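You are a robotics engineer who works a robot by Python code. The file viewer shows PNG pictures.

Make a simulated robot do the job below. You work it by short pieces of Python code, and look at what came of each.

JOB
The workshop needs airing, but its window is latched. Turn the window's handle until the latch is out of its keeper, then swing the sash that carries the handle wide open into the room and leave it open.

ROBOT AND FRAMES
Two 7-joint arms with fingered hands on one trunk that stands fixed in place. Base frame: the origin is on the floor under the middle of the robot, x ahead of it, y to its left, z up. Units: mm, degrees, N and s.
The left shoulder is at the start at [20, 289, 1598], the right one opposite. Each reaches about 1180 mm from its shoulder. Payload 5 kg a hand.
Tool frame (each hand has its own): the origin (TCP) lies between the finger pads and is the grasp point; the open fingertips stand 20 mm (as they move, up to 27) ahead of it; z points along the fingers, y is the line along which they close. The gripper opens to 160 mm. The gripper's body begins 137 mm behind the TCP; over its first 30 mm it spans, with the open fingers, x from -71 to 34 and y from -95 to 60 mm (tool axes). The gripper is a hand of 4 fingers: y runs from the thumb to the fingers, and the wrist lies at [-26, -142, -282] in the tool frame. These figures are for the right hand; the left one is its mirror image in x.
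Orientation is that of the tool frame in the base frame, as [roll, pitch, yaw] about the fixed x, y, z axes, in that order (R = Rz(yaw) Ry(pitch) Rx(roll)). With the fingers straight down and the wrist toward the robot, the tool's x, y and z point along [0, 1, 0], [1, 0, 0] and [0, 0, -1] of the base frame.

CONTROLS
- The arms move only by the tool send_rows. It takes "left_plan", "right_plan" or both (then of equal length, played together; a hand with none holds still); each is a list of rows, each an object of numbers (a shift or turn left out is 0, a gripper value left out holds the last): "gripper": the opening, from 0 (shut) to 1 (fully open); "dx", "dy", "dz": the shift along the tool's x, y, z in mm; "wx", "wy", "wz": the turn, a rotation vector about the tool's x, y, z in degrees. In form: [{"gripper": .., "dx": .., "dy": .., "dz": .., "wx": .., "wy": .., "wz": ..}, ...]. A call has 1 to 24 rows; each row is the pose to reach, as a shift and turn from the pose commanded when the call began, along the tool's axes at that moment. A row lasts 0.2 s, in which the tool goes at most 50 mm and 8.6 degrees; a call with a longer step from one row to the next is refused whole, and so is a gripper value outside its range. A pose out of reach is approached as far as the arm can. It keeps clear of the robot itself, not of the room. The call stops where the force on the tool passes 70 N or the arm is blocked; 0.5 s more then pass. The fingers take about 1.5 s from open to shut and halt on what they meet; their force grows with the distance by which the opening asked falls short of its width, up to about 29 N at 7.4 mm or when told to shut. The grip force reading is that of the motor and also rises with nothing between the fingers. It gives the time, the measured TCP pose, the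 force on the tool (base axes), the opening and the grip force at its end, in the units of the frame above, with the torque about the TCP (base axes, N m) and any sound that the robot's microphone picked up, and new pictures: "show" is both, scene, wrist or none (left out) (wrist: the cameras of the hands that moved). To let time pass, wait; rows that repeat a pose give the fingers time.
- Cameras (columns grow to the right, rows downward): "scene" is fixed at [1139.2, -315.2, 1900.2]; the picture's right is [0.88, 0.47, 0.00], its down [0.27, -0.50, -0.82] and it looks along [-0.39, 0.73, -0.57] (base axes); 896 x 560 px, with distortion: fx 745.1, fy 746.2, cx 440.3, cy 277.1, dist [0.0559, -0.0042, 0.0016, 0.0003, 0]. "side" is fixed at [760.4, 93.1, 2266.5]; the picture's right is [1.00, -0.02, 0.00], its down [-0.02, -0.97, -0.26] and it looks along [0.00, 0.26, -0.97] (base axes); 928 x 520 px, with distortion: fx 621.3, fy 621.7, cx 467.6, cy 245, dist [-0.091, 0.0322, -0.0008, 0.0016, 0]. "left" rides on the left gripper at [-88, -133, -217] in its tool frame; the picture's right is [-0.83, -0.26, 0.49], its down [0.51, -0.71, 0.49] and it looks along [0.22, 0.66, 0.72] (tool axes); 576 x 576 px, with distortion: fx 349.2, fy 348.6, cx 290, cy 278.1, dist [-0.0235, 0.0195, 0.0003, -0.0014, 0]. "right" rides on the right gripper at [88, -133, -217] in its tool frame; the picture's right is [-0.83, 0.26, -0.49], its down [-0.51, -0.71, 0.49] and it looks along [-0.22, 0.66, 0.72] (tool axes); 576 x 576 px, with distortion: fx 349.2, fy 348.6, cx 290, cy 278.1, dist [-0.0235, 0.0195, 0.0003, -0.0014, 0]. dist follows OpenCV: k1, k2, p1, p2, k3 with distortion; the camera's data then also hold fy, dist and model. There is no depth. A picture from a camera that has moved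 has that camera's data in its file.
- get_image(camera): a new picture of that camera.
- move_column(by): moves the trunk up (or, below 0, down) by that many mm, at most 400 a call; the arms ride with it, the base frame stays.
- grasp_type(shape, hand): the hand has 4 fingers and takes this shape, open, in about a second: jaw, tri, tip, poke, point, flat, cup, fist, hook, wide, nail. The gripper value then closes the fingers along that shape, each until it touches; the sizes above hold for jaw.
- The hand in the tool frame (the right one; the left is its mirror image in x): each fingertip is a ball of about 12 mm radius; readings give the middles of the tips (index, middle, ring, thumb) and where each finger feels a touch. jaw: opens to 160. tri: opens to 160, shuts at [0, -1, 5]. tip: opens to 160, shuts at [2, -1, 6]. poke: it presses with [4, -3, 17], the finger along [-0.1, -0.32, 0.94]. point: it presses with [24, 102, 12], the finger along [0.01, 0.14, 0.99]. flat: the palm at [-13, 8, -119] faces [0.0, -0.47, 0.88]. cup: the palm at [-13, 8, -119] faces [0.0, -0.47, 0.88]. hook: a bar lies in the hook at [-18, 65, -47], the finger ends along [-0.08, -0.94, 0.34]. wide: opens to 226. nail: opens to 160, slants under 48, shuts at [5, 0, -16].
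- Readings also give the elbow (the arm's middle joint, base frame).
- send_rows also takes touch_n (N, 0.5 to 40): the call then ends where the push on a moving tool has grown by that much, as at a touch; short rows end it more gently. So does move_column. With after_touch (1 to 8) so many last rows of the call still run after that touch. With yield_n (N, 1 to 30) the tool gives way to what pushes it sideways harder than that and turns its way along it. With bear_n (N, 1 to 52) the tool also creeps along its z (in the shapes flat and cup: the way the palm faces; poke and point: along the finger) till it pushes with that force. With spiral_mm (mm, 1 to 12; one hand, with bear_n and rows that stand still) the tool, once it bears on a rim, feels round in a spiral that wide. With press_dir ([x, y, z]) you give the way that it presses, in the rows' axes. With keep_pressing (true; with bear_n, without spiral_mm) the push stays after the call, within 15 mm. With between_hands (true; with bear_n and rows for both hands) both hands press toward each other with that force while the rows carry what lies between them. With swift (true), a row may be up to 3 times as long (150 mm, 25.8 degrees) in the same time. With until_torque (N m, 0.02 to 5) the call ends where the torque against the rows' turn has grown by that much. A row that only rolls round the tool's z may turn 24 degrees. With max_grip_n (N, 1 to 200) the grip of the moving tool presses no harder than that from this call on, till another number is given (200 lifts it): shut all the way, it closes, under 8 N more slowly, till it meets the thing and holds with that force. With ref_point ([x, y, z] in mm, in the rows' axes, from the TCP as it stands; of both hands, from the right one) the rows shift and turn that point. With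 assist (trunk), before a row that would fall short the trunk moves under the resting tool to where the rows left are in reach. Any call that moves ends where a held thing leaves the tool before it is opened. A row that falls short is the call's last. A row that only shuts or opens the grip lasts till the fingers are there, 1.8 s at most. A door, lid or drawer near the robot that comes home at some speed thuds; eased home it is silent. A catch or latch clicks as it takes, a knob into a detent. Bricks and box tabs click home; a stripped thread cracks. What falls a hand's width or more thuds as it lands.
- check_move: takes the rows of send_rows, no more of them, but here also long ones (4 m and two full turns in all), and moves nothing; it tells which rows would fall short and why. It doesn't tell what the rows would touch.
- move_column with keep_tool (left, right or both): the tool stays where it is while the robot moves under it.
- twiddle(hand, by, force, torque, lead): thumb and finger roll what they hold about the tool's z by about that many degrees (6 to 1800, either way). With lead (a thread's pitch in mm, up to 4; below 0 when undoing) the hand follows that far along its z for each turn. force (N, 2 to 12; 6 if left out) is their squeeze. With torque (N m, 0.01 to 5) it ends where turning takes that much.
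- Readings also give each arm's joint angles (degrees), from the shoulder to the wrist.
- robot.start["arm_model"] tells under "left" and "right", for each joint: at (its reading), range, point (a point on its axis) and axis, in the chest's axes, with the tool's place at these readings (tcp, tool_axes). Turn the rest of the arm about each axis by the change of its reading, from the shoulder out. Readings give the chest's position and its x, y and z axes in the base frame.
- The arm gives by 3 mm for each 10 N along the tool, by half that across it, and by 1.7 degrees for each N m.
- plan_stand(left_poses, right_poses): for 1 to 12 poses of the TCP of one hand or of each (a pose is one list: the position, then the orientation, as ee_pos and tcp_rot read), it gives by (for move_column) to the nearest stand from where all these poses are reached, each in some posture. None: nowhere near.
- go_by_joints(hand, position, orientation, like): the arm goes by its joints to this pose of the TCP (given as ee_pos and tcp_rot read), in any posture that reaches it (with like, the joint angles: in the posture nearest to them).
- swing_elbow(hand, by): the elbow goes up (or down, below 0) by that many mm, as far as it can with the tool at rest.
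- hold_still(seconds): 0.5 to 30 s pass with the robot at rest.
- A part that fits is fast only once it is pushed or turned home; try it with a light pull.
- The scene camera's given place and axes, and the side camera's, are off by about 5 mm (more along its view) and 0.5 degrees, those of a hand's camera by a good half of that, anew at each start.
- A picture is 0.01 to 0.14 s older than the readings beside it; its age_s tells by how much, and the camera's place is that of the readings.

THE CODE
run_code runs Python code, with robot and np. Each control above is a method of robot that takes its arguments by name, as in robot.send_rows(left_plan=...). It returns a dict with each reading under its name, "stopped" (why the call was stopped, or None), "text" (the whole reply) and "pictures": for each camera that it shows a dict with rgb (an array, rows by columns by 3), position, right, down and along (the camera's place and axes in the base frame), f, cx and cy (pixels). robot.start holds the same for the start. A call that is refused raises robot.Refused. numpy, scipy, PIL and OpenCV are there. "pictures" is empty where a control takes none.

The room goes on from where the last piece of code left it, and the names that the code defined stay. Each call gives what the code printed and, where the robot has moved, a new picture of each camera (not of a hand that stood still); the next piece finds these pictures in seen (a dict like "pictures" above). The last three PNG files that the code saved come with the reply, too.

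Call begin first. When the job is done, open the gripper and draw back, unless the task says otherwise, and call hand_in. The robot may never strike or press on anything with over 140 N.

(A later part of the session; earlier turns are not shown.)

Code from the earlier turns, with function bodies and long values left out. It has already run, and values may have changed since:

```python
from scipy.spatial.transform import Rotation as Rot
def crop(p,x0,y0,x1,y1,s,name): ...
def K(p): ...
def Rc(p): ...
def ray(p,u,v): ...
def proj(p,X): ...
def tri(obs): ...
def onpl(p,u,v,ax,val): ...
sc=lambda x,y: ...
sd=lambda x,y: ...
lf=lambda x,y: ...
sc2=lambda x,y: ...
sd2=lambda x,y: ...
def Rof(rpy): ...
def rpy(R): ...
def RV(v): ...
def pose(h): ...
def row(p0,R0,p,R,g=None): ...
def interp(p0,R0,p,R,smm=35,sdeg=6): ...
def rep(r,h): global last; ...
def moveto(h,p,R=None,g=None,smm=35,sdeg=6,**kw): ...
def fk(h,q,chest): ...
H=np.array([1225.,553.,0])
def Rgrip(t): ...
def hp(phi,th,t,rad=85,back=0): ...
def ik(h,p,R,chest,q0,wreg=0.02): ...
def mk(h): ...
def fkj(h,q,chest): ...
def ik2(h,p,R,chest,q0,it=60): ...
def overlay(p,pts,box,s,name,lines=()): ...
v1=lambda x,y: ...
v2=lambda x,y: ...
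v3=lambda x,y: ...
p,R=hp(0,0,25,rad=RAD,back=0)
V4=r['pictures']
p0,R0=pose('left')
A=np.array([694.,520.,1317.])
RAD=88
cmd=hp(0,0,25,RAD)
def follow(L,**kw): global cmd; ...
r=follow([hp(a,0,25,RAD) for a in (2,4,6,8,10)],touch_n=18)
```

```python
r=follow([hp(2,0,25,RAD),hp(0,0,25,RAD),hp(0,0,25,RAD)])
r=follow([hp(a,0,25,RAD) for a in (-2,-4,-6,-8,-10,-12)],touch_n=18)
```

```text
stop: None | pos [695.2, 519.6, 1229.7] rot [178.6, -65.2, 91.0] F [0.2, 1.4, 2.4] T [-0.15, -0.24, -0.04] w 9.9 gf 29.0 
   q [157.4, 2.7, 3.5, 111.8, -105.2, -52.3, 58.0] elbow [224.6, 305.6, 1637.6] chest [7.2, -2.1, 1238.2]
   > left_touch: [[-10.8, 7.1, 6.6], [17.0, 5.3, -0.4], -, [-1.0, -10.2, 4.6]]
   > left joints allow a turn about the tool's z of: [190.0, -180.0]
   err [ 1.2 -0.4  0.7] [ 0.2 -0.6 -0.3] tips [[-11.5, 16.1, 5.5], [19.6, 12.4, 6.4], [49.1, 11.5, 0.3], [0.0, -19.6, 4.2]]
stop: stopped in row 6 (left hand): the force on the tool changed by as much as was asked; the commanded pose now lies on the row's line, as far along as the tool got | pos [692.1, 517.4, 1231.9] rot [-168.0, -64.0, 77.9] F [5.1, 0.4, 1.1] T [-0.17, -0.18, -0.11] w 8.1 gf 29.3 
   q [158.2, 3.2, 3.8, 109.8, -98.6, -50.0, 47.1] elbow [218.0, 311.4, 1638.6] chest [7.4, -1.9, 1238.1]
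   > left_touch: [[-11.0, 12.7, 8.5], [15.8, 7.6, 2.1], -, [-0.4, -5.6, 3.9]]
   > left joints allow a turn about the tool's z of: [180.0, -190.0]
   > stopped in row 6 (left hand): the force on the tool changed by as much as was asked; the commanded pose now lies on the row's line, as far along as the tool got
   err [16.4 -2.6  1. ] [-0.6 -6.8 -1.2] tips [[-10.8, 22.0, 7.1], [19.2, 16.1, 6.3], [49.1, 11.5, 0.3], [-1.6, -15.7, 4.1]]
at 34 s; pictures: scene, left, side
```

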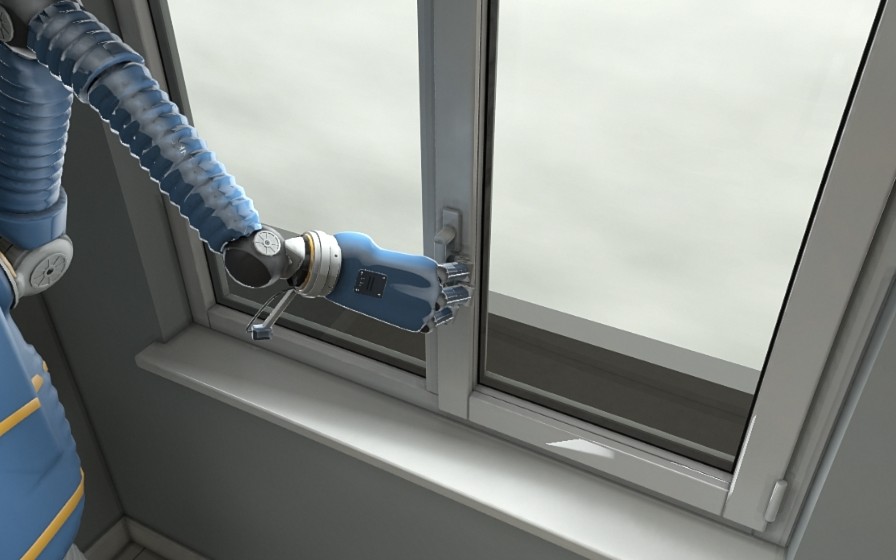

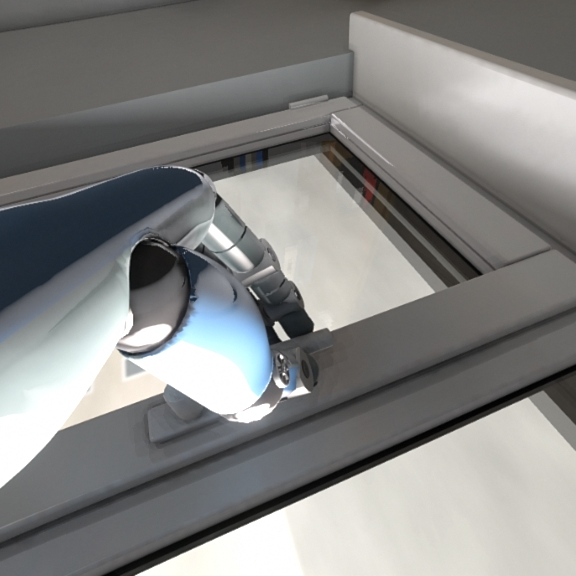

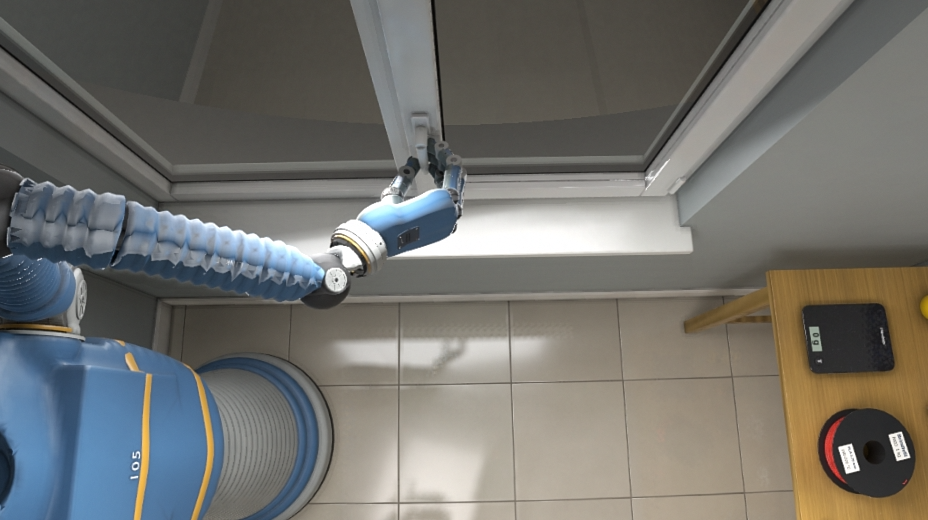

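```python
r=follow([hp(-2,0,25,RAD),hp(0,0,25,RAD),hp(0,0,25,RAD)])
r=follow([hp(a,0,25,RAD) for a in np.arange(2,21,2)],touch_n=30)
```

```text
stop: None | pos [693.2, 517.9, 1229.7] rot [-178.8, -65.5, 89.1] F [-1.4, -4.9, 6.0] T [-0.13, -0.05, -0.04] w 9.2 gf 28.8 
   q [157.3, 1.6, 2.9, 111.3, -103.2, -51.6, 56.4] elbow [224.9, 298.4, 1636.7] chest [6.4, -2.8, 1237.6]
   > left_touch: [[-10.4, 9.8, 7.8], [16.1, 8.2, 2.6], -, [0.2, -7.3, 3.6]]
   > left joints allow a turn about the tool's z of: [190.0, -180.0]
   err [-0.8 -2.1  0.7] [0.5 0.5 0.2] tips [[-9.4, 18.8, 6.2], [19.2, 16.1, 6.3], [49.1, 11.5, 0.3], [0.2, -17.4, 3.7]]
stop: stopped in row 10 (left hand): the force on the tool changed by as much as was asked; the commanded pose now lies on the row's line, as far along as the tool got | pos [706.2, 521.3, 1228.0] rot [146.5, -61.0, 121.2] F [-10.3, -0.8, 0.4] T [-0.1, 0.0, -0.06] w 8.5 gf 28.8 
   q [154.7, 0.7, 2.2, 115.5, -117.8, -59.5, 82.5] elbow [243.9, 292.6, 1627.2] chest [5.4, -3.0, 1238.1]
   > left_touch: [[-9.1, -0.1, 3.0], [17.5, 2.8, -2.9], -, [1.8, -14.2, 2.5]]
   > left joints allow a turn about the tool's z of: [210.0, -120.0]
   > stopped in row 10 (left hand): the force on the tool changed by as much as was asked; the commanded pose now lies on the row's line, as far along as the tool got
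   err [-17.9   1.3  -6.3] [0.1 4.5 1.2] tips [[-10.6, 8.6, 3.5], [19.0, 9.8, 3.7], [48.3, 7.6, -1.3], [4.5, -23.8, 4.4]]
at 37 s; pictures: scene, left, side
```

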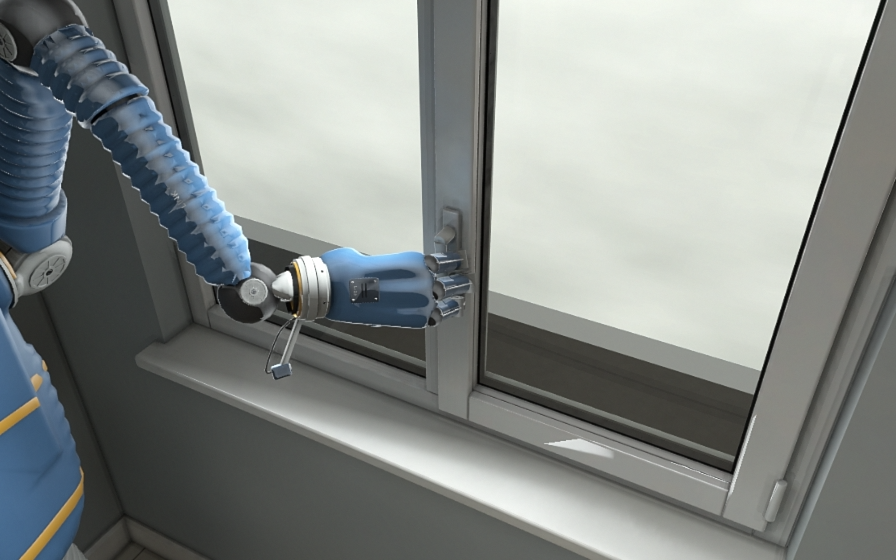

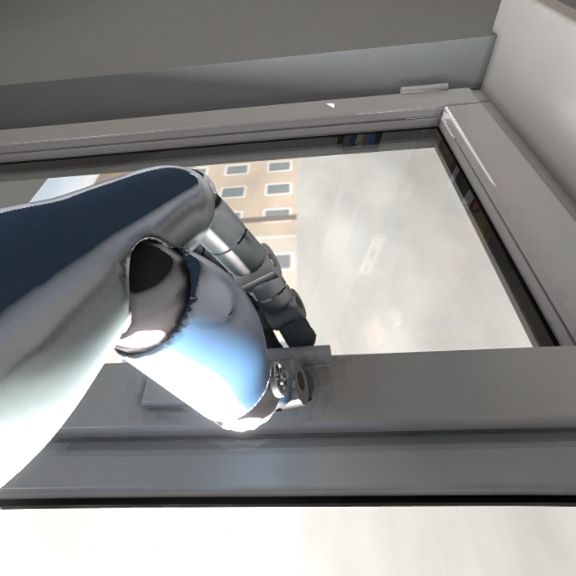

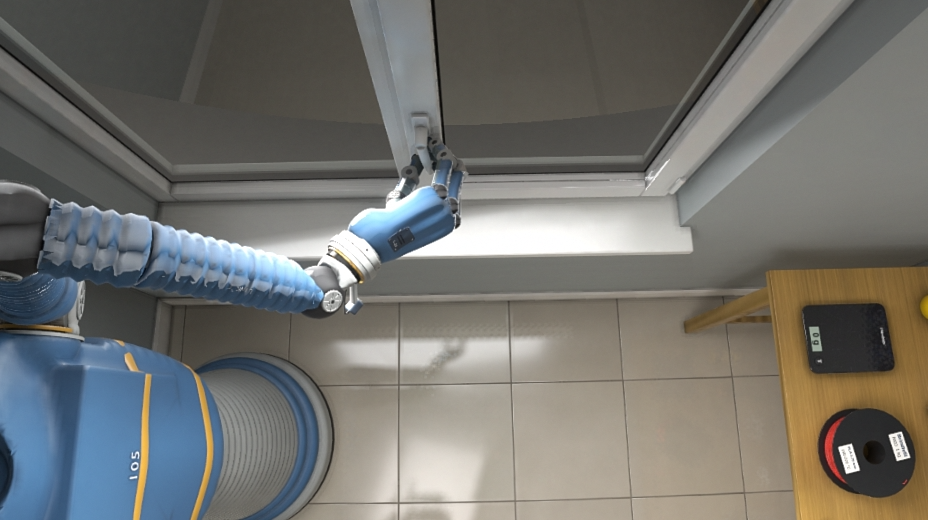

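```python
def lev(phi,th=0):
    a=np.array([694,521,1317.]); b=a+RV([0,-phi,0])@np.array([0,0,-122.]); Q=RV([0,0,th]); return H+Q@(a-H),H+Q@(b-H)
overlay(seen['left'],[lev(a)[1] for a in (0,2,4,6,8,10)],(230,290,390,430),6,'a.png',lines=[lev(0)])
overlay(seen['side'],[lev(a)[1] for a in (0,5,10)],(370,100,480,210),8,'b.png',lines=[lev(0)])
print(robot.hold_still(seconds=0.5)['text'][:420])
```

```text
clock: 38.0
left_ee_pos: [705.2, 522.6, 1228.8]
left_tcp_rot: [146.8, -60.9, 121.2]
left_contact_force: [-10.5, -0.9, 0.9]
left_mean force: [-10.12, -0.6, 1.22]
left_wrist_torque: [-0.14, -0.01, 0.04]
left_gripper_width: 7.1
left_finger_force: 29.1
left_shape: jaw
left_fingertips: [[-10.1, 9.5, 5.4], [19.0, 11.2, 5.4], [48.3, 7.6, -1.3], [5.0, -22.2, 3.5]]
left_touch: [[-8.7, 0.6, 3.0], [17.4, 3.9, -2.8], -, [1.7, -1
at 38 s; pictures: scene, side, a.png, b.png
```

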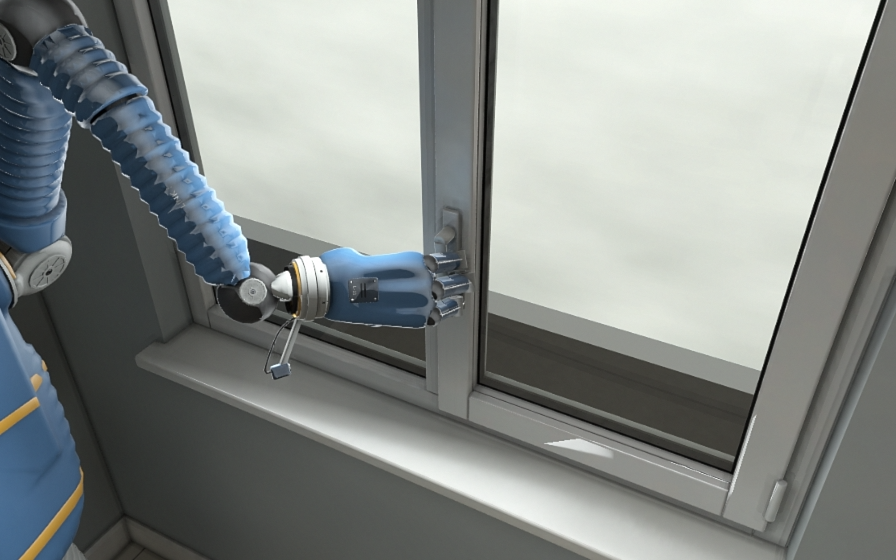

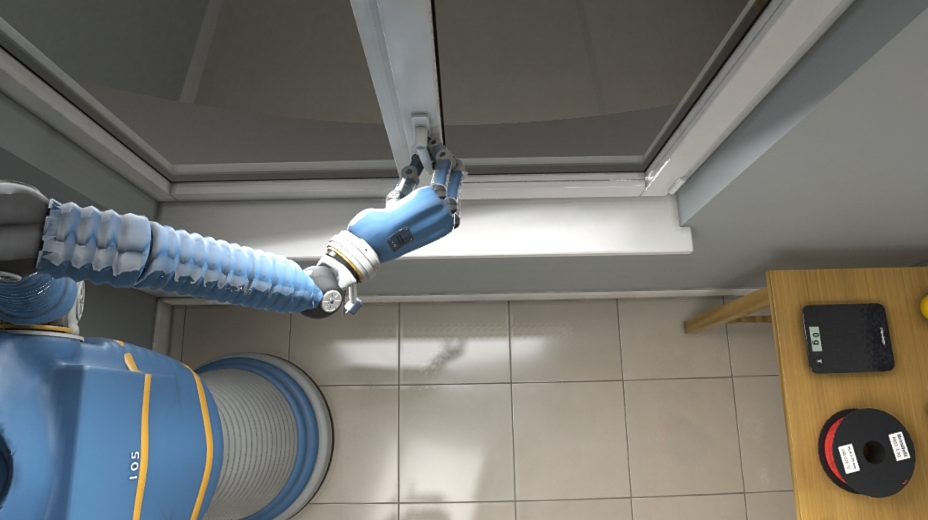

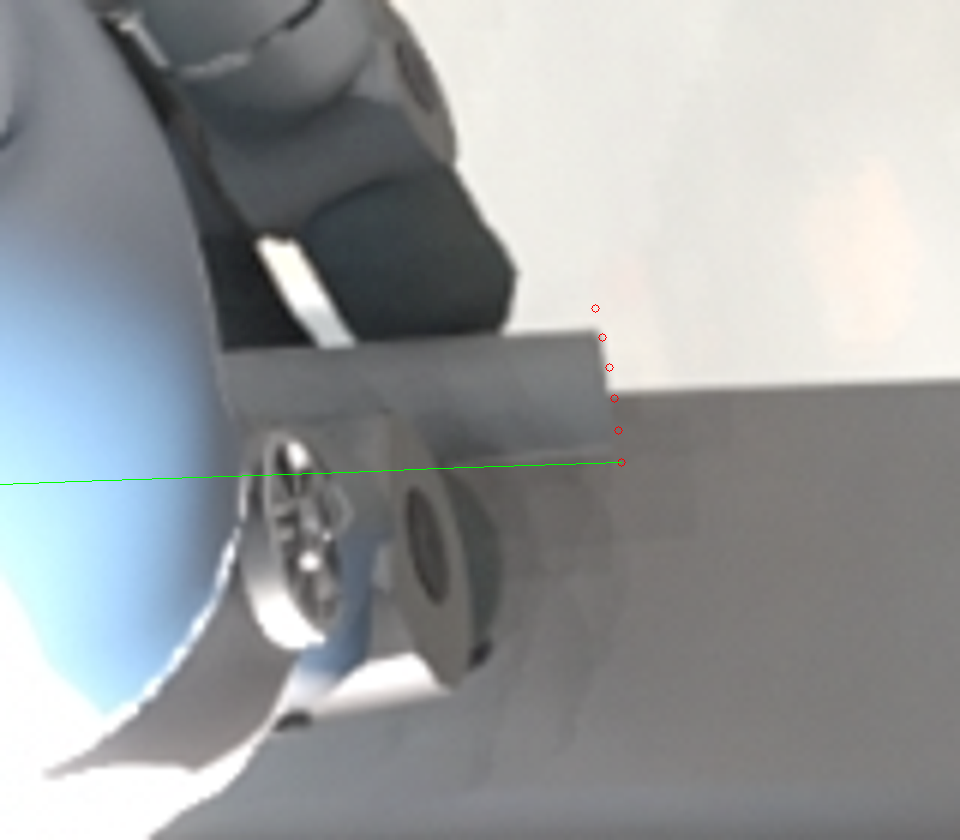

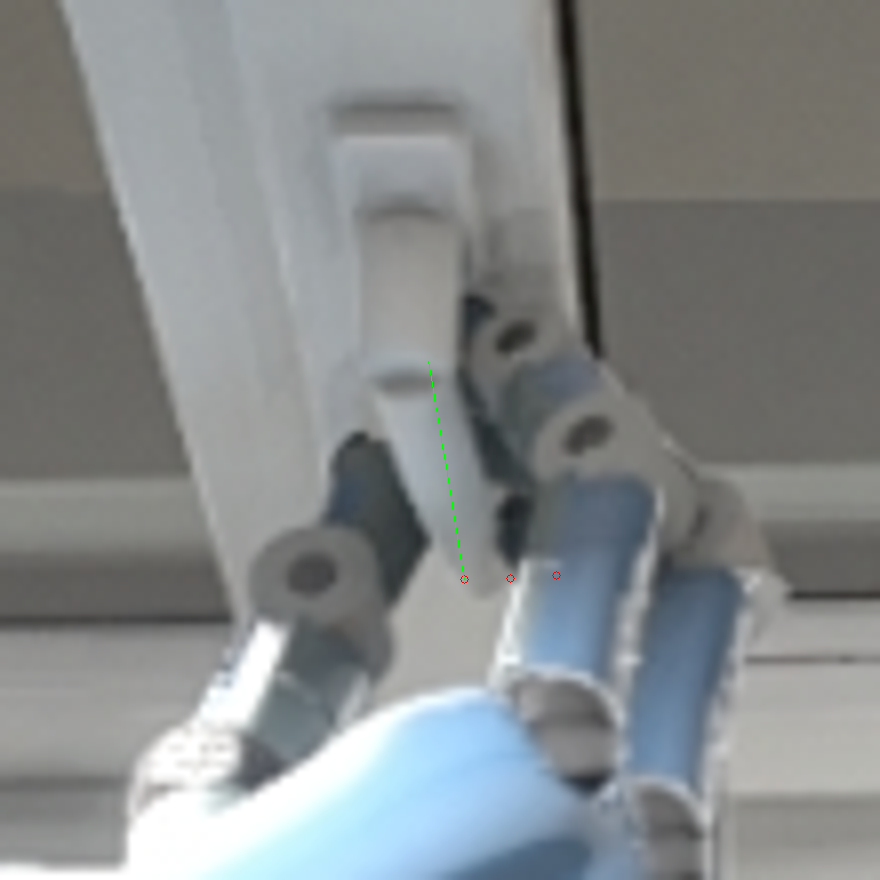

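```python
last=robot.hold_still(seconds=0.5)
def hq(a,lag,th=0,rad=None): 
    rad=RAD if rad is None else rad
    return hp(a,th,25,rad)[0],hp(a-lag,th,25,rad)[1]
p,R=pose('left'); cmd=(p+np.array([2.5,0,0]),R)
def state():
    p,R=pose('left'); t=np.array(last['left_fingertips']); 
    c=p+R@np.array([t[3,0],t[3,1]+18.5,t[3,2]]); d=c-A
    F=np.array(last['left_contact_force']); T=np.array(last['left_wrist_torque'])+np.cross(p-A,F)/1000
    print('   lever ~%.1f deg, r %.1f, y %.1f, torque %.2f'%(np.degrees(np.arctan2(d[0],-d[2])),np.hypot(d[0],d[2]),c[1],T[1]))
state()
r=follow([hq(a,a-max(15,a-9)) for a in np.arange(12,31,2)],touch_n=32); state()
```

```text
lever ~4.2 deg, r 86.4, y 528.3, torque 0.92
stop: None | pos [729.7, 522.6, 1234.4] rot [138.4, -58.0, 127.2] F [-32.0, 1.8, -8.4] T [0.03, -0.1, 0.07] w 7.7 gf 29.7 
   q [152.5, 0.7, 1.9, 113.6, -121.8, -61.3, 88.2] elbow [257.7, 294.5, 1618.1] chest [3.4, -1.8, 1238.0]
   > left_touch: [[-10.1, -2.5, 2.4], -, -, [2.3, -18.3, 1.1]]
   > left joints allow a turn about the tool's z of: [40.0, -120.0]
   err [-8.3  2.6 -6.4] [-0.   0.4  0.2] tips [[-10.4, 6.1, 3.5], [17.7, 7.4, 2.1], [47.5, 6.8, -1.3], [4.1, -27.8, 5.0]]
   lever ~17.4 deg, r 88.4, y 528.8, torque 2.84
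at 41 s; pictures: scene, left, side
```

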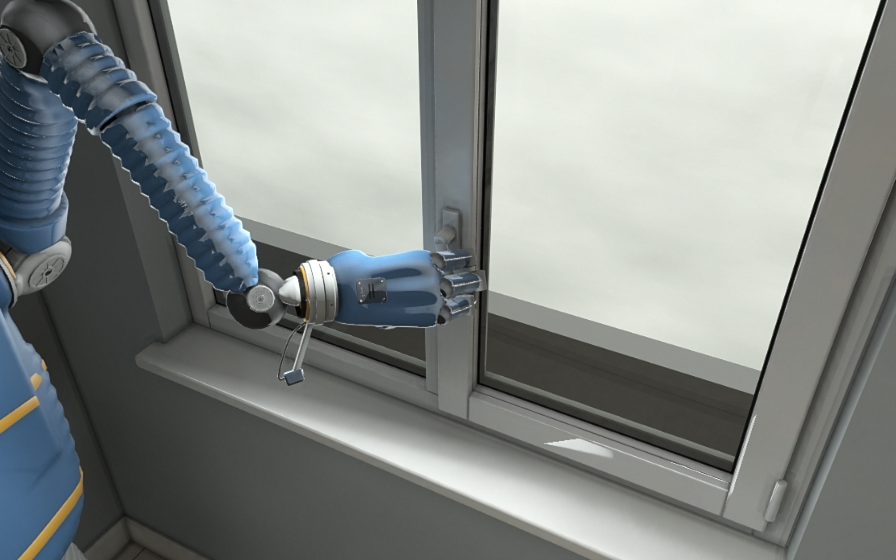

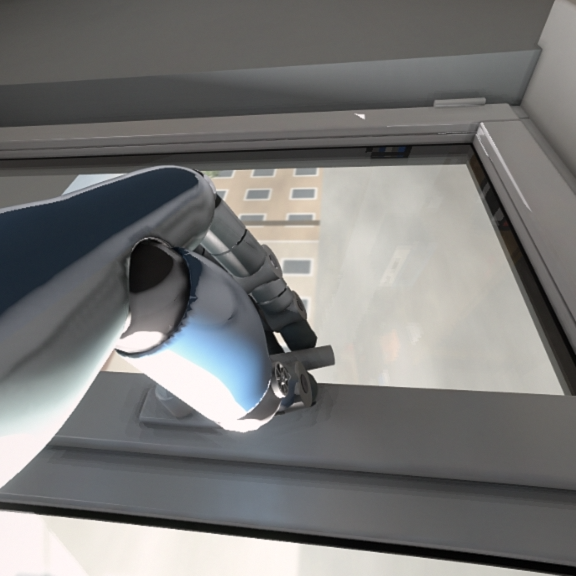

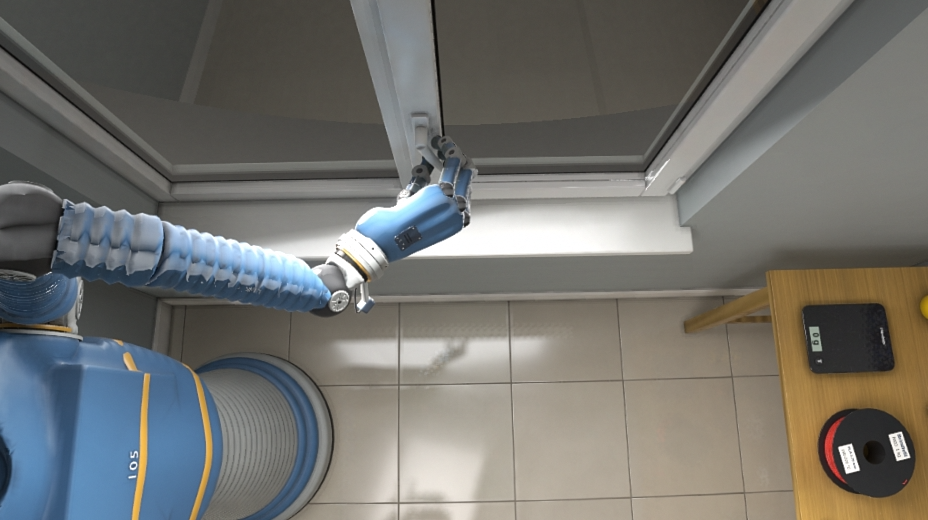

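```python
r=follow([hq(a,min(12,9+(a-30)/4),rad=90) for a in np.arange(32,59,2)],touch_n=18); state()
```

```text
stop: None | pos [762.3, 523.0, 1256.5] rot [113.1, -39.5, 146.6] F [-26.7, 1.2, -19.7] T [0.04, -0.01, 0.01] w 7.6 gf 29.2 
   q [145.7, 0.3, 1.7, 112.5, -131.4, -79.4, 114.2] elbow [302.3, 290.6, 1589.4] chest [5.4, -0.6, 1236.9]
   > left_touch: [[-9.8, -2.5, 3.4], -, -, [2.2, -18.7, 0.9]]
   > left joints allow a turn about the tool's z of: [70.0, -90.0]
   err [ -8.    3.  -12.8] [-0.3  0.8  0.1] tips [[-10.2, 6.2, 2.9], [18.3, 6.4, 2.4], [47.5, 6.8, -1.3], [3.2, -27.8, 5.4]]
   lever ~42.6 deg, r 90.6, y 529.2, torque 2.95
at 44 s; pictures: scene, left, side
```

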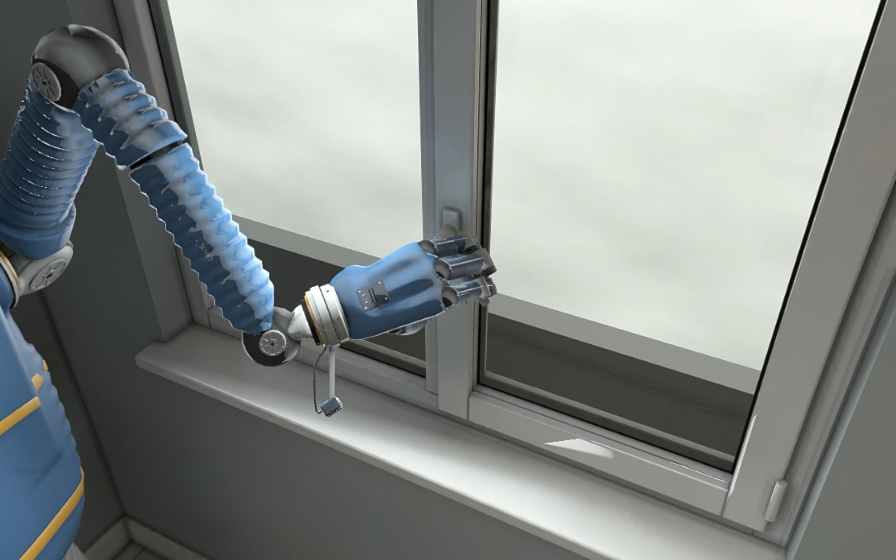

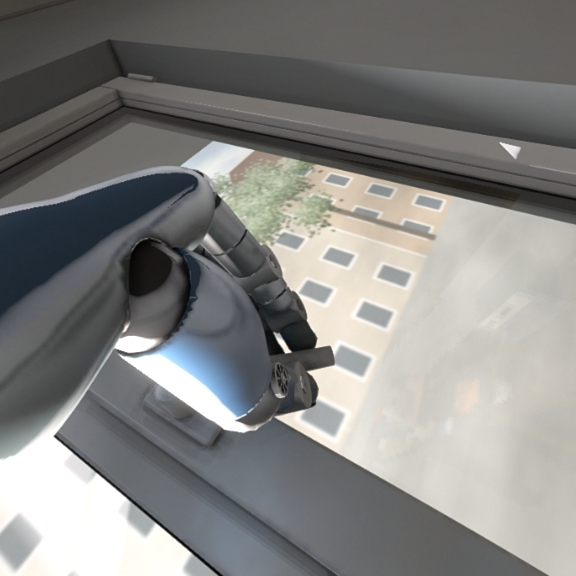

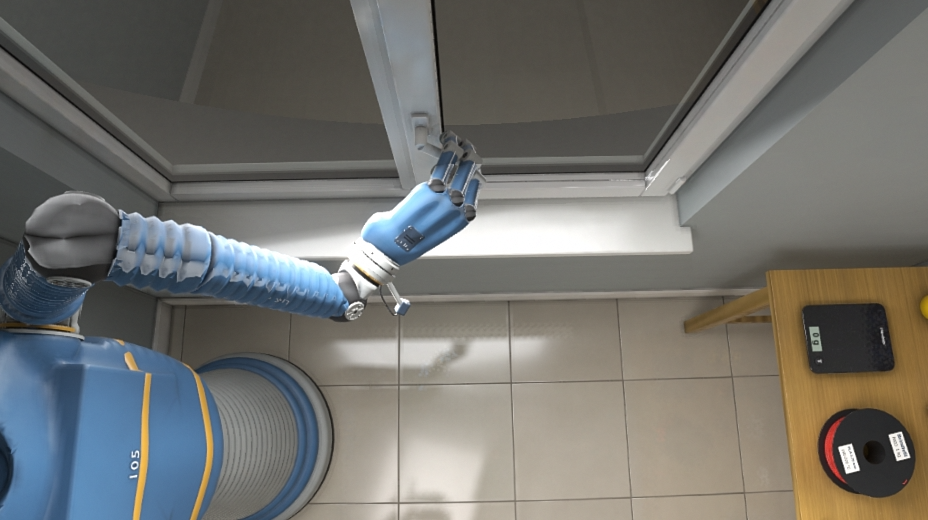

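```python
r=follow([hq(a,13,rad=90) for a in np.arange(60,85,2)],touch_n=18); state()
```

```text
stop: stopped in row 13 (left hand): the force on the tool changed by as much as was asked; the commanded pose now lies on the row's line, as far along as the tool got | pos [778.6, 523.9, 1286.8] rot [99.3, -18.2, 153.4] F [-4.1, 4.2, -10.1] T [0.07, -0.13, -0.07] w 6.8 gf 29.3 
   q [137.6, 0.1, 1.3, 107.0, -132.7, -97.6, 134.6] elbow [344.7, 285.8, 1543.9] chest [8.9, -1.4, 1237.8]
   > left_touch: [[-10.6, 0.5, 3.1], [16.2, 0.7, -4.1], -, [0.9, -15.5, -0.6]]
   > left joints allow a turn about the tool's z of: [120.0, -60.0]
   > stopped in row 13 (left hand): the force on the tool changed by as much as was asked; the commanded pose now lies on the row's line, as far along as the tool got
   err [ -4.9   3.9 -20.8] [-0.4  1.4 -0. ] tips [[-9.6, 10.3, 5.3], [19.5, 8.0, 3.1], [47.5, 6.8, -1.3], [2.4, -23.9, 5.0]]
   lever ~66.9 deg, r 89.9, y 529.4, torque 0.85
at 48 s; pictures: scene, left, side
```

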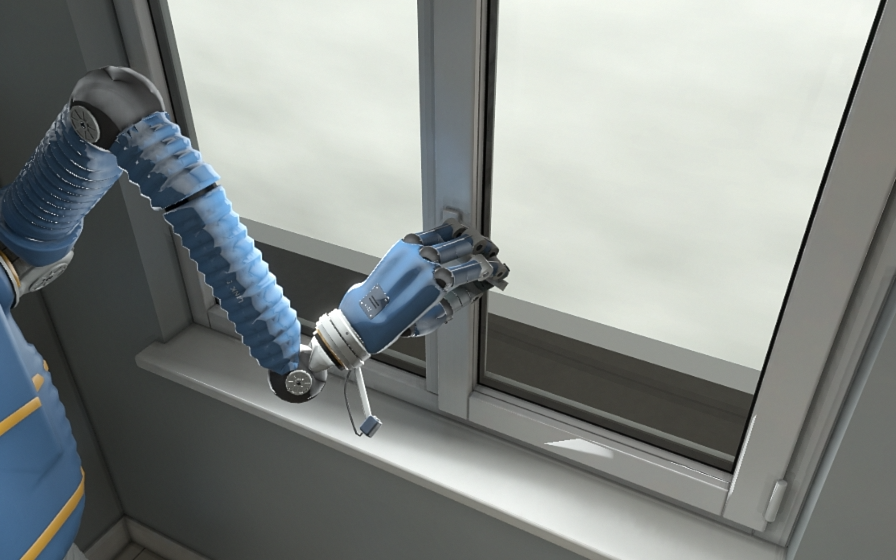

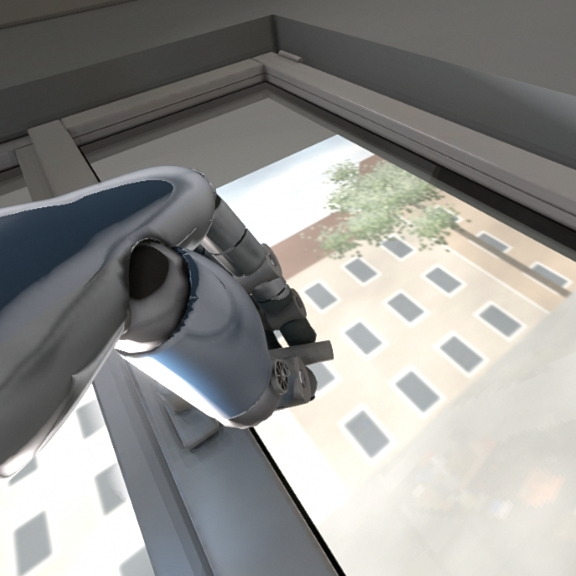

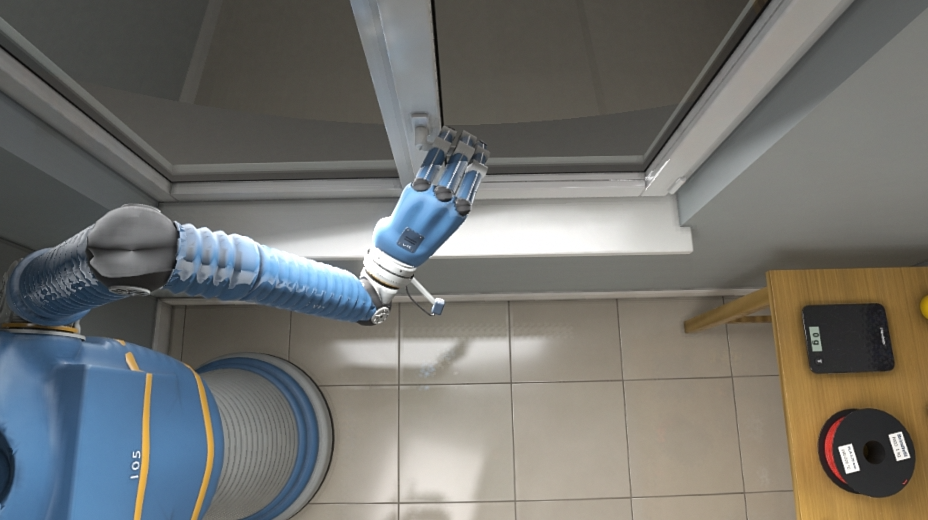

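```python
p,R=pose('left'); cmd=(p+np.array([1,-2,4]),R)
r=follow([hq(a,a-max(70,a-13),rad=90) for a in np.arange(76,97,2)],touch_n=33); state()
```

```text
stop: None | pos [783.6, 518.6, 1328.8] rot [92.9, -5.8, 155.0] F [0.9, 1.3, -34.6] T [0.06, -0.16, 0.06] w 8.4 gf 29.1 
   q [135.7, -2.8, -0.5, 101.9, -128.7, -103.4, 144.0] elbow [356.5, 266.6, 1536.1] chest [11.6, 0.2, 1236.8]
   > left_touch: [[-11.1, -3.3, 2.6], -, -, [-1.7, -21.4, -1.3]]
   > left joints allow a turn about the tool's z of: [110.0, -40.0]
   err [ 0.1 -1.4  2.4] [-0.2 -0.5  0.2] tips [[-9.9, 6.3, 3.7], [19.1, 6.7, 1.7], [47.5, 6.8, -1.3], [0.1, -29.1, 5.7]]
   lever ~90.6 deg, r 90.7, y 523.8, torque 2.95
at 52 s; pictures: scene, left, side
```

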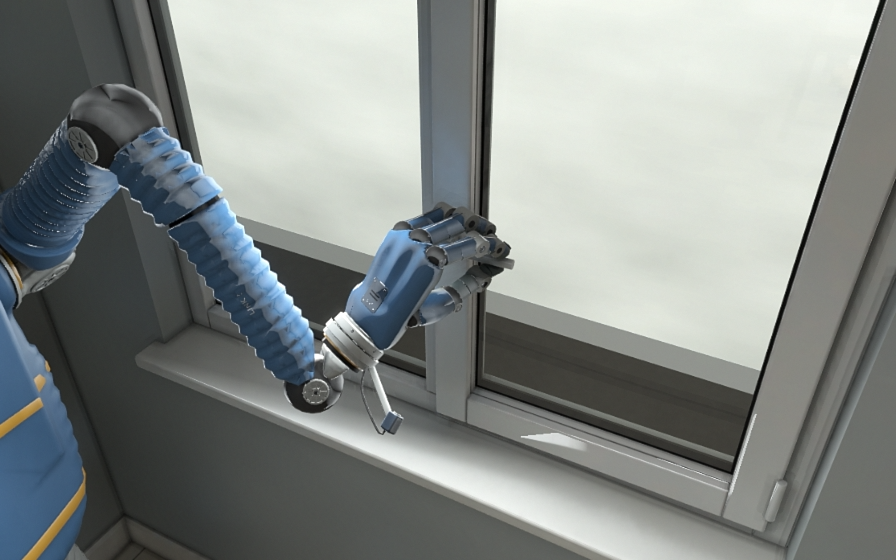

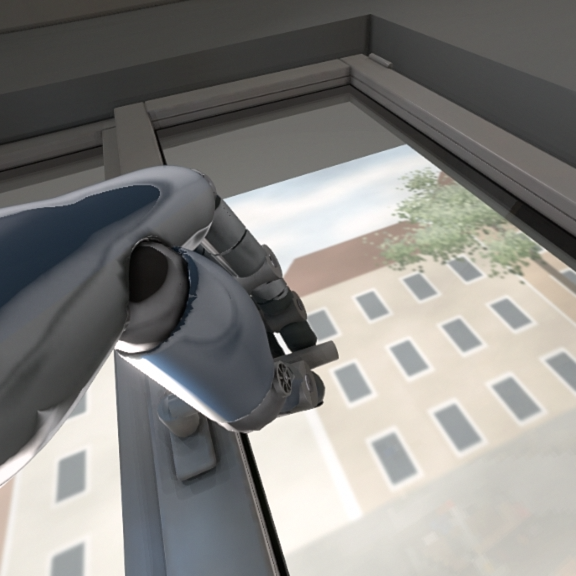

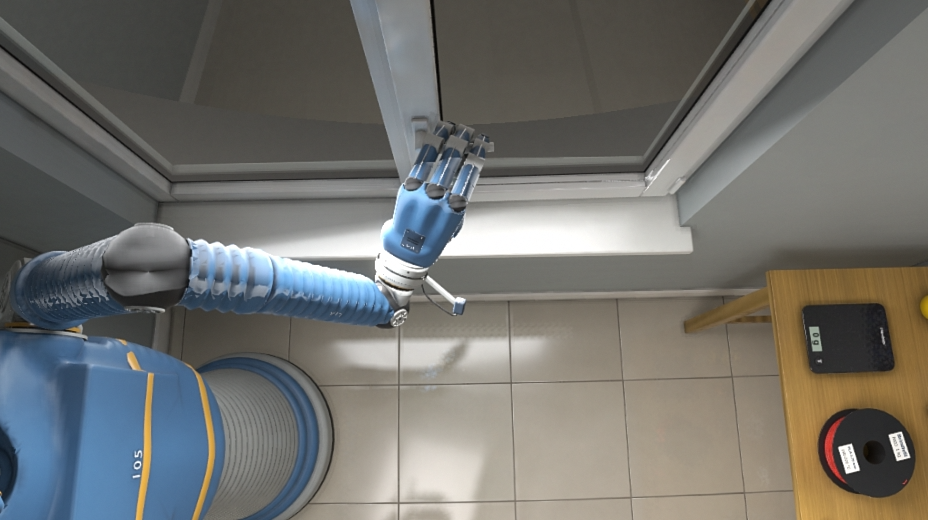

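```python
r=follow([(cmd[0]+[0,0,-5*i],RV([0,-1.0*i,0])@cmd[1]) for i in (1,2,3,4,4)]); state()
p=robot.get_image(camera='scene'); p=p['pictures']['scene'] if 'pictures' in p else p
overlay(p,[lev(a,0.5)[1] for a in (80,85,90,95)],(400,170,540,310),6,'a.png')
```

```text
stop: None | pos [784.2, 516.0, 1318.3] rot [90.6, -1.8, 155.1] F [-0.7, 0.6, -3.9] T [0.04, -0.23, 0.0] w 7.7 gf 28.9 
   q [131.9, -5.3, -3.1, 99.3, -125.1, -104.9, 149.9] elbow [374.6, 250.2, 1513.7] chest [9.4, -2.0, 1239.3]
   > left_touch: [[-12.3, 6.1, 1.9], [13.5, 2.1, -5.7], -, [-2.8, -10.3, -1.6]]
   > left joints allow a turn about the tool's z of: [120.0, -30.0]
   err [ 0.7 -4.  11.9] [ 0.2 -1.1  0.1] tips [[-10.3, 14.2, 6.8], [18.7, 6.8, 3.1], [47.5, 6.8, -1.3], [-0.7, -17.8, 4.1]]
   lever ~91.2 deg, r 92.6, y 519.4, torque 0.12
at 53 s; pictures: scene, left, side, a.png
```

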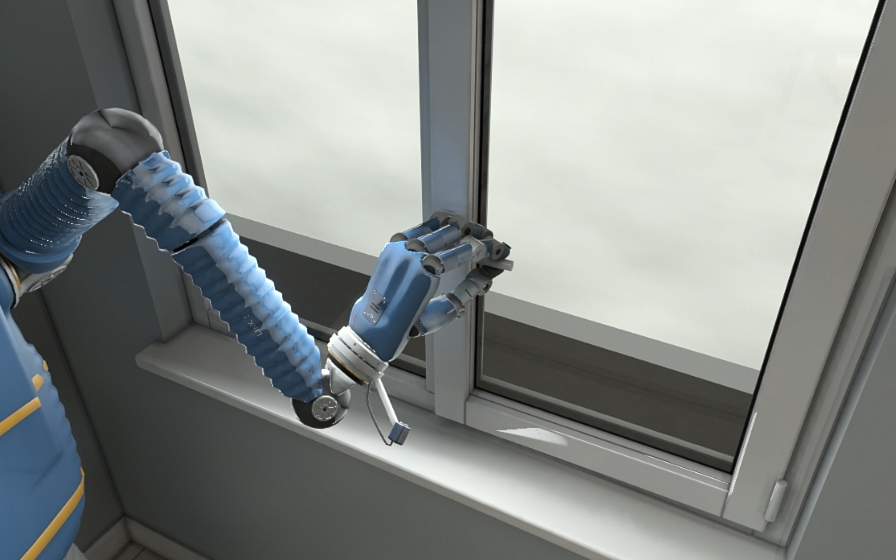

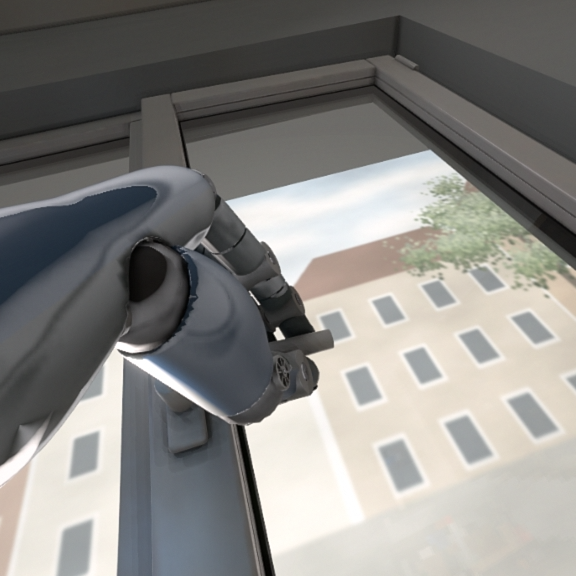

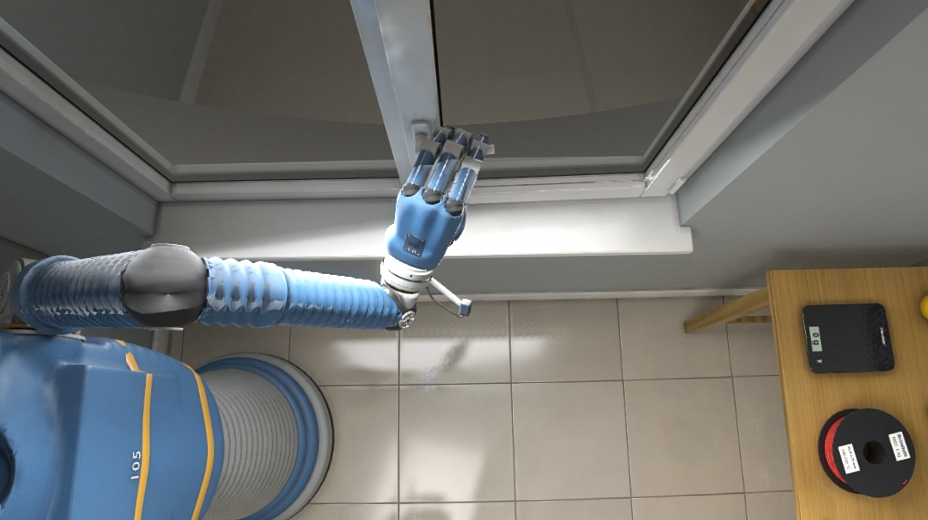

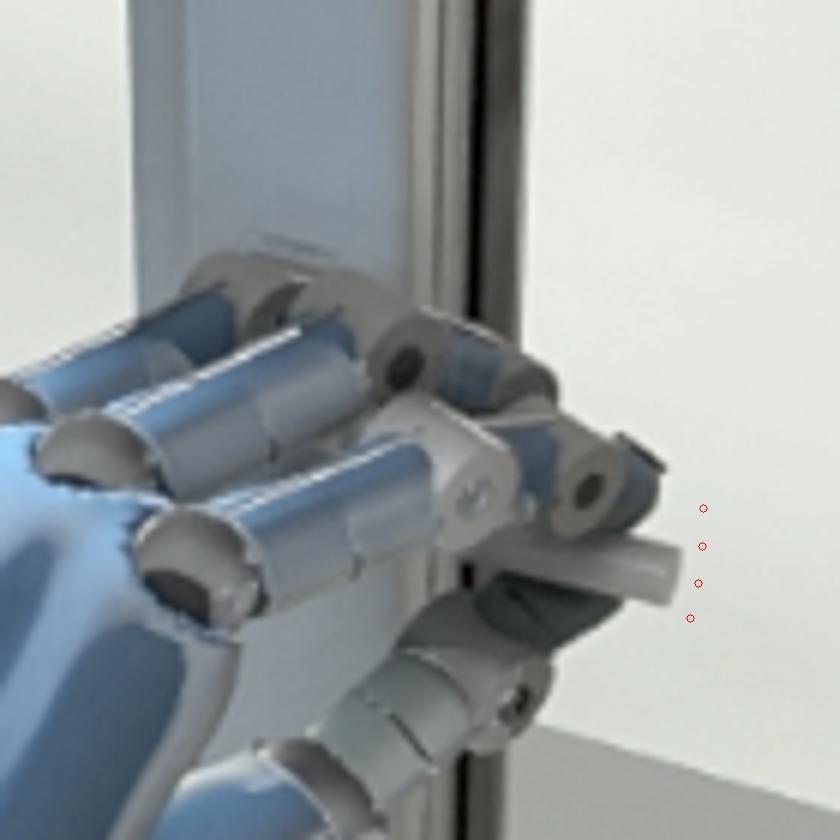

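```python
H=np.array([1227.,556.,0])
G0=pose('left'); G0=(G0[0]+[0,0,1],G0[1]); cmd=G0
def sw(d,lag=0):
    Q=RV([0,0,d]); return H+Q@(G0[0]-H), RV([0,0,d-lag])@G0[1]
print(robot.check_move(left_plan=[row(*cmd,*sw(b)) for b in (4,8,12,16,20,23,26)])['text'][:400])
r=follow([sw(b) for b in np.arange(0.5,9.1,0.5)],touch_n=15)
```

```text
every row is in reach
left fingertips at the last pose, as now bent (base frame): [[856.0, 335.0, 1321.0], [827.0, 332.0, 1315.0], [798.0, 326.0, 1317.0], [846.0, 333.0, 1290.0]]
stop: None | pos [795.4, 449.6, 1314.3] rot [90.7, -2.7, 164.5] F [3.6, 3.0, -3.6] T [0.15, 0.01, 0.29] w 5.2 gf 29.2 
   q [127.6, -11.4, 0.4, 87.9, -114.9, -108.2, 137.1] elbow [389.5, 197.5, 1478.4] chest [9.0, -3.2, 1239.0]
   > left_touch: [-, -, [59.6, 26.9, -8.8], [-4.1, -3.0, -8.2]]
   > left joints allow a turn about the tool's z of: [110.0, -50.0]
   err [-0.5  2.4 -5. ] [0.1 0.9 0.4] tips [[-10.7, 9.0, 5.1], [19.2, 4.7, 1.7], [48.2, 6.3, -0.6], [-1.8, -8.5, 1.6]]
at 57 s; pictures: scene, left, side
```

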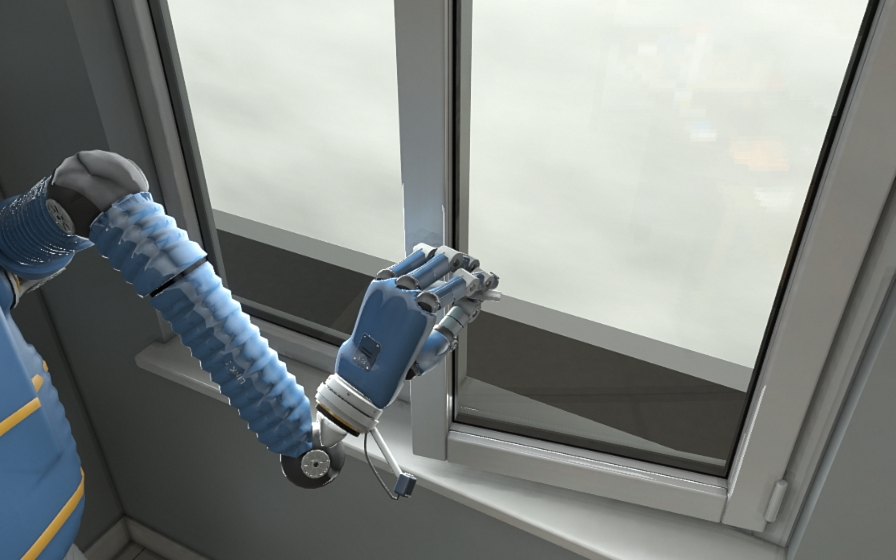

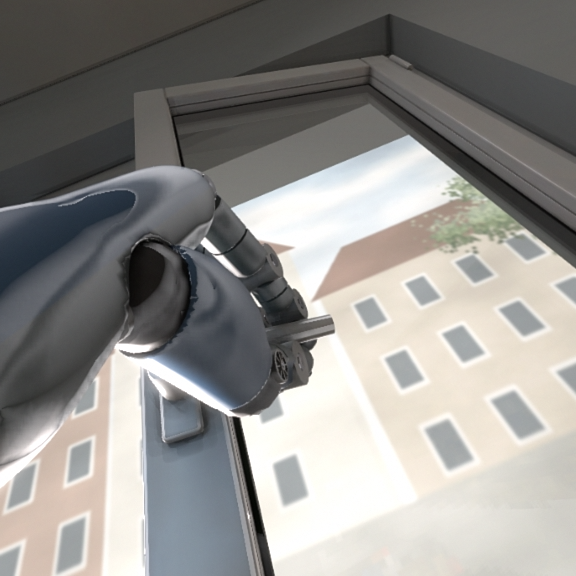

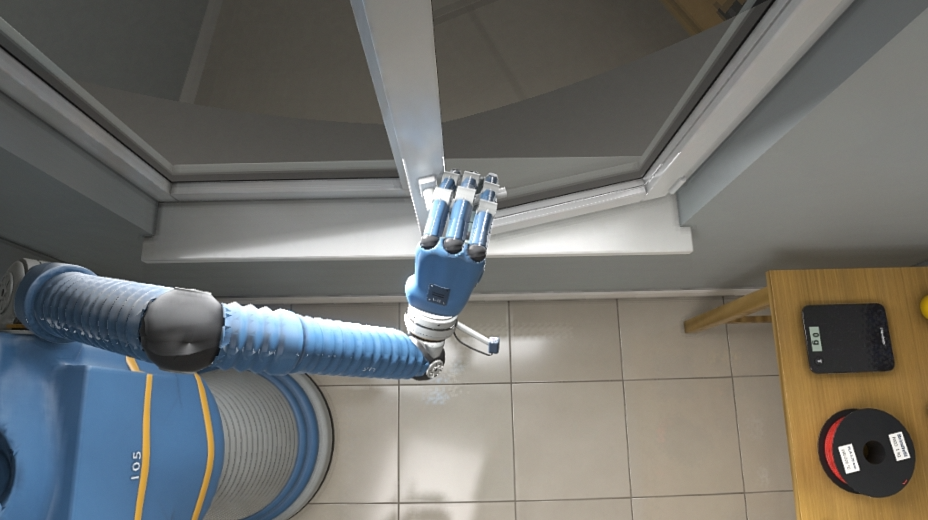

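```python
r=follow([sw(b) for b in np.arange(9.75,23.3,0.75)],touch_n=15)
```

```text
stop: None | pos [836.0, 347.3, 1314.1] rot [90.6, -2.9, 178.4] F [6.2, 4.5, -4.0] T [0.21, 0.04, 0.3] w 5.1 gf 28.9 
   q [113.2, -18.4, -0.8, 54.0, -109.7, -114.3, 109.4] elbow [425.6, 151.0, 1370.0] chest [11.5, -3.6, 1234.4]
   > left_touch: [-, -, [59.6, 27.5, -9.1], [-4.4, -1.9, -7.0]]
   > left joints allow a turn about the tool's z of: [160.0, -20.0]
   err [ 0.1  2.8 -5.2] [0.  1.1 0. ] tips [[-10.7, 9.0, 5.1], [19.2, 4.7, 1.7], [48.2, 6.3, -0.6], [-1.0, -7.8, 2.0]]
at 62 s; pictures: scene, left, side
```

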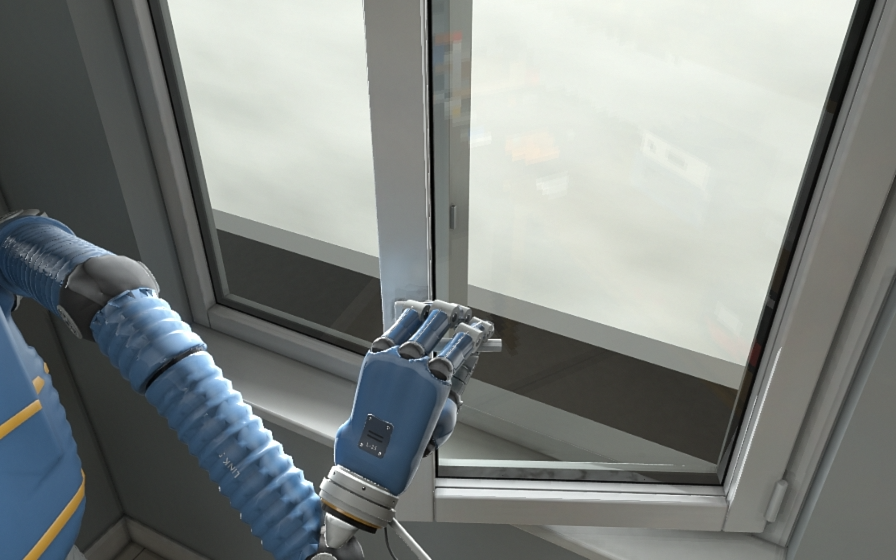

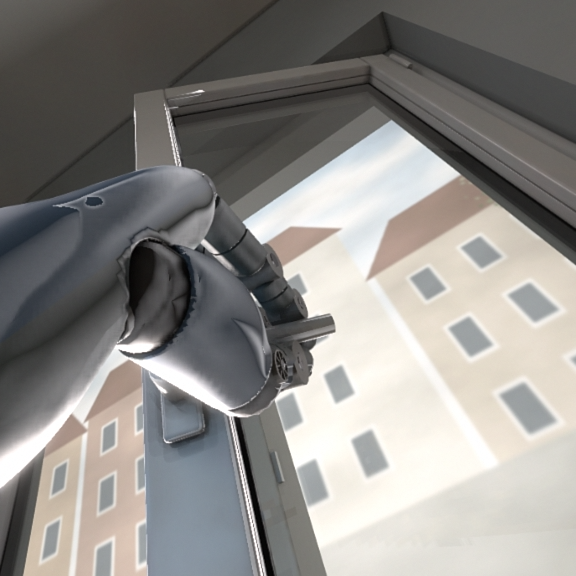

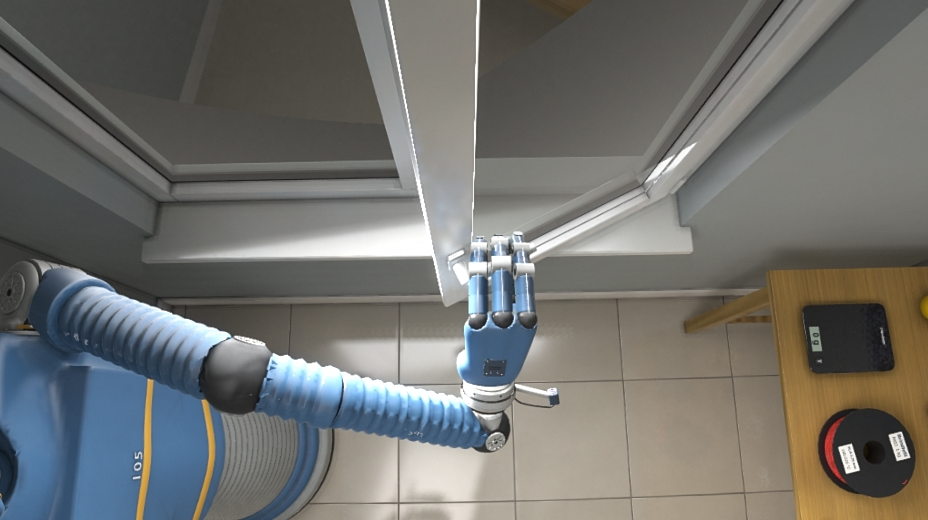

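```python
r=robot.send_rows(left_plan=[dict(gripper=0.15),dict(gripper=0.3),dict(gripper=0.5),dict(gripper=0.5)]); rep(r,'left'); print(r['left_fingertips'])
p0,R0=pose('left')
L=[(p0+[-3,-25,0],RV([0,0,-4])@R0),(p0+[-10,-50,0],RV([0,0,-10])@R0),(p0+[-30,-80,0],RV([0,0,-20])@R0),(p0+[-110,-110,0],RV([0,0,-45])@R0)]
print(robot.check_move(left_plan=[row(p0,R0,a,b) for a,b in L])['text'][:500])
```

```text
stop: None | pos [834.5, 349.1, 1311.2] rot [90.9, -2.7, 178.5] F [-0.1, -0.3, -0.5] T [0.03, 0.0, 0.02] w 77.7 gf 0.1 
   q [112.9, -18.2, -0.9, 53.8, -109.4, -114.2, 109.7] elbow [427.3, 149.6, 1368.2] chest [8.9, -3.4, 1234.1]
   > left joints allow a turn about the tool's z of: [160.0, -20.0]
[[-10.9, 52.1, 6.1], [20.9, 52.1, 5.4], [47.9, 53.3, -0.2], [0.8, -53.4, 3.3]]
every row is in reach
left fingertips at the last pose, as now bent (base frame): [[738.0, 233.0, 1359.0], [717.0, 255.0, 1360.0], [694.0, 272.0, 1362.0], [725.0, 242.0, 1254.0]]
at 66 s; pictures: scene, left, side
```

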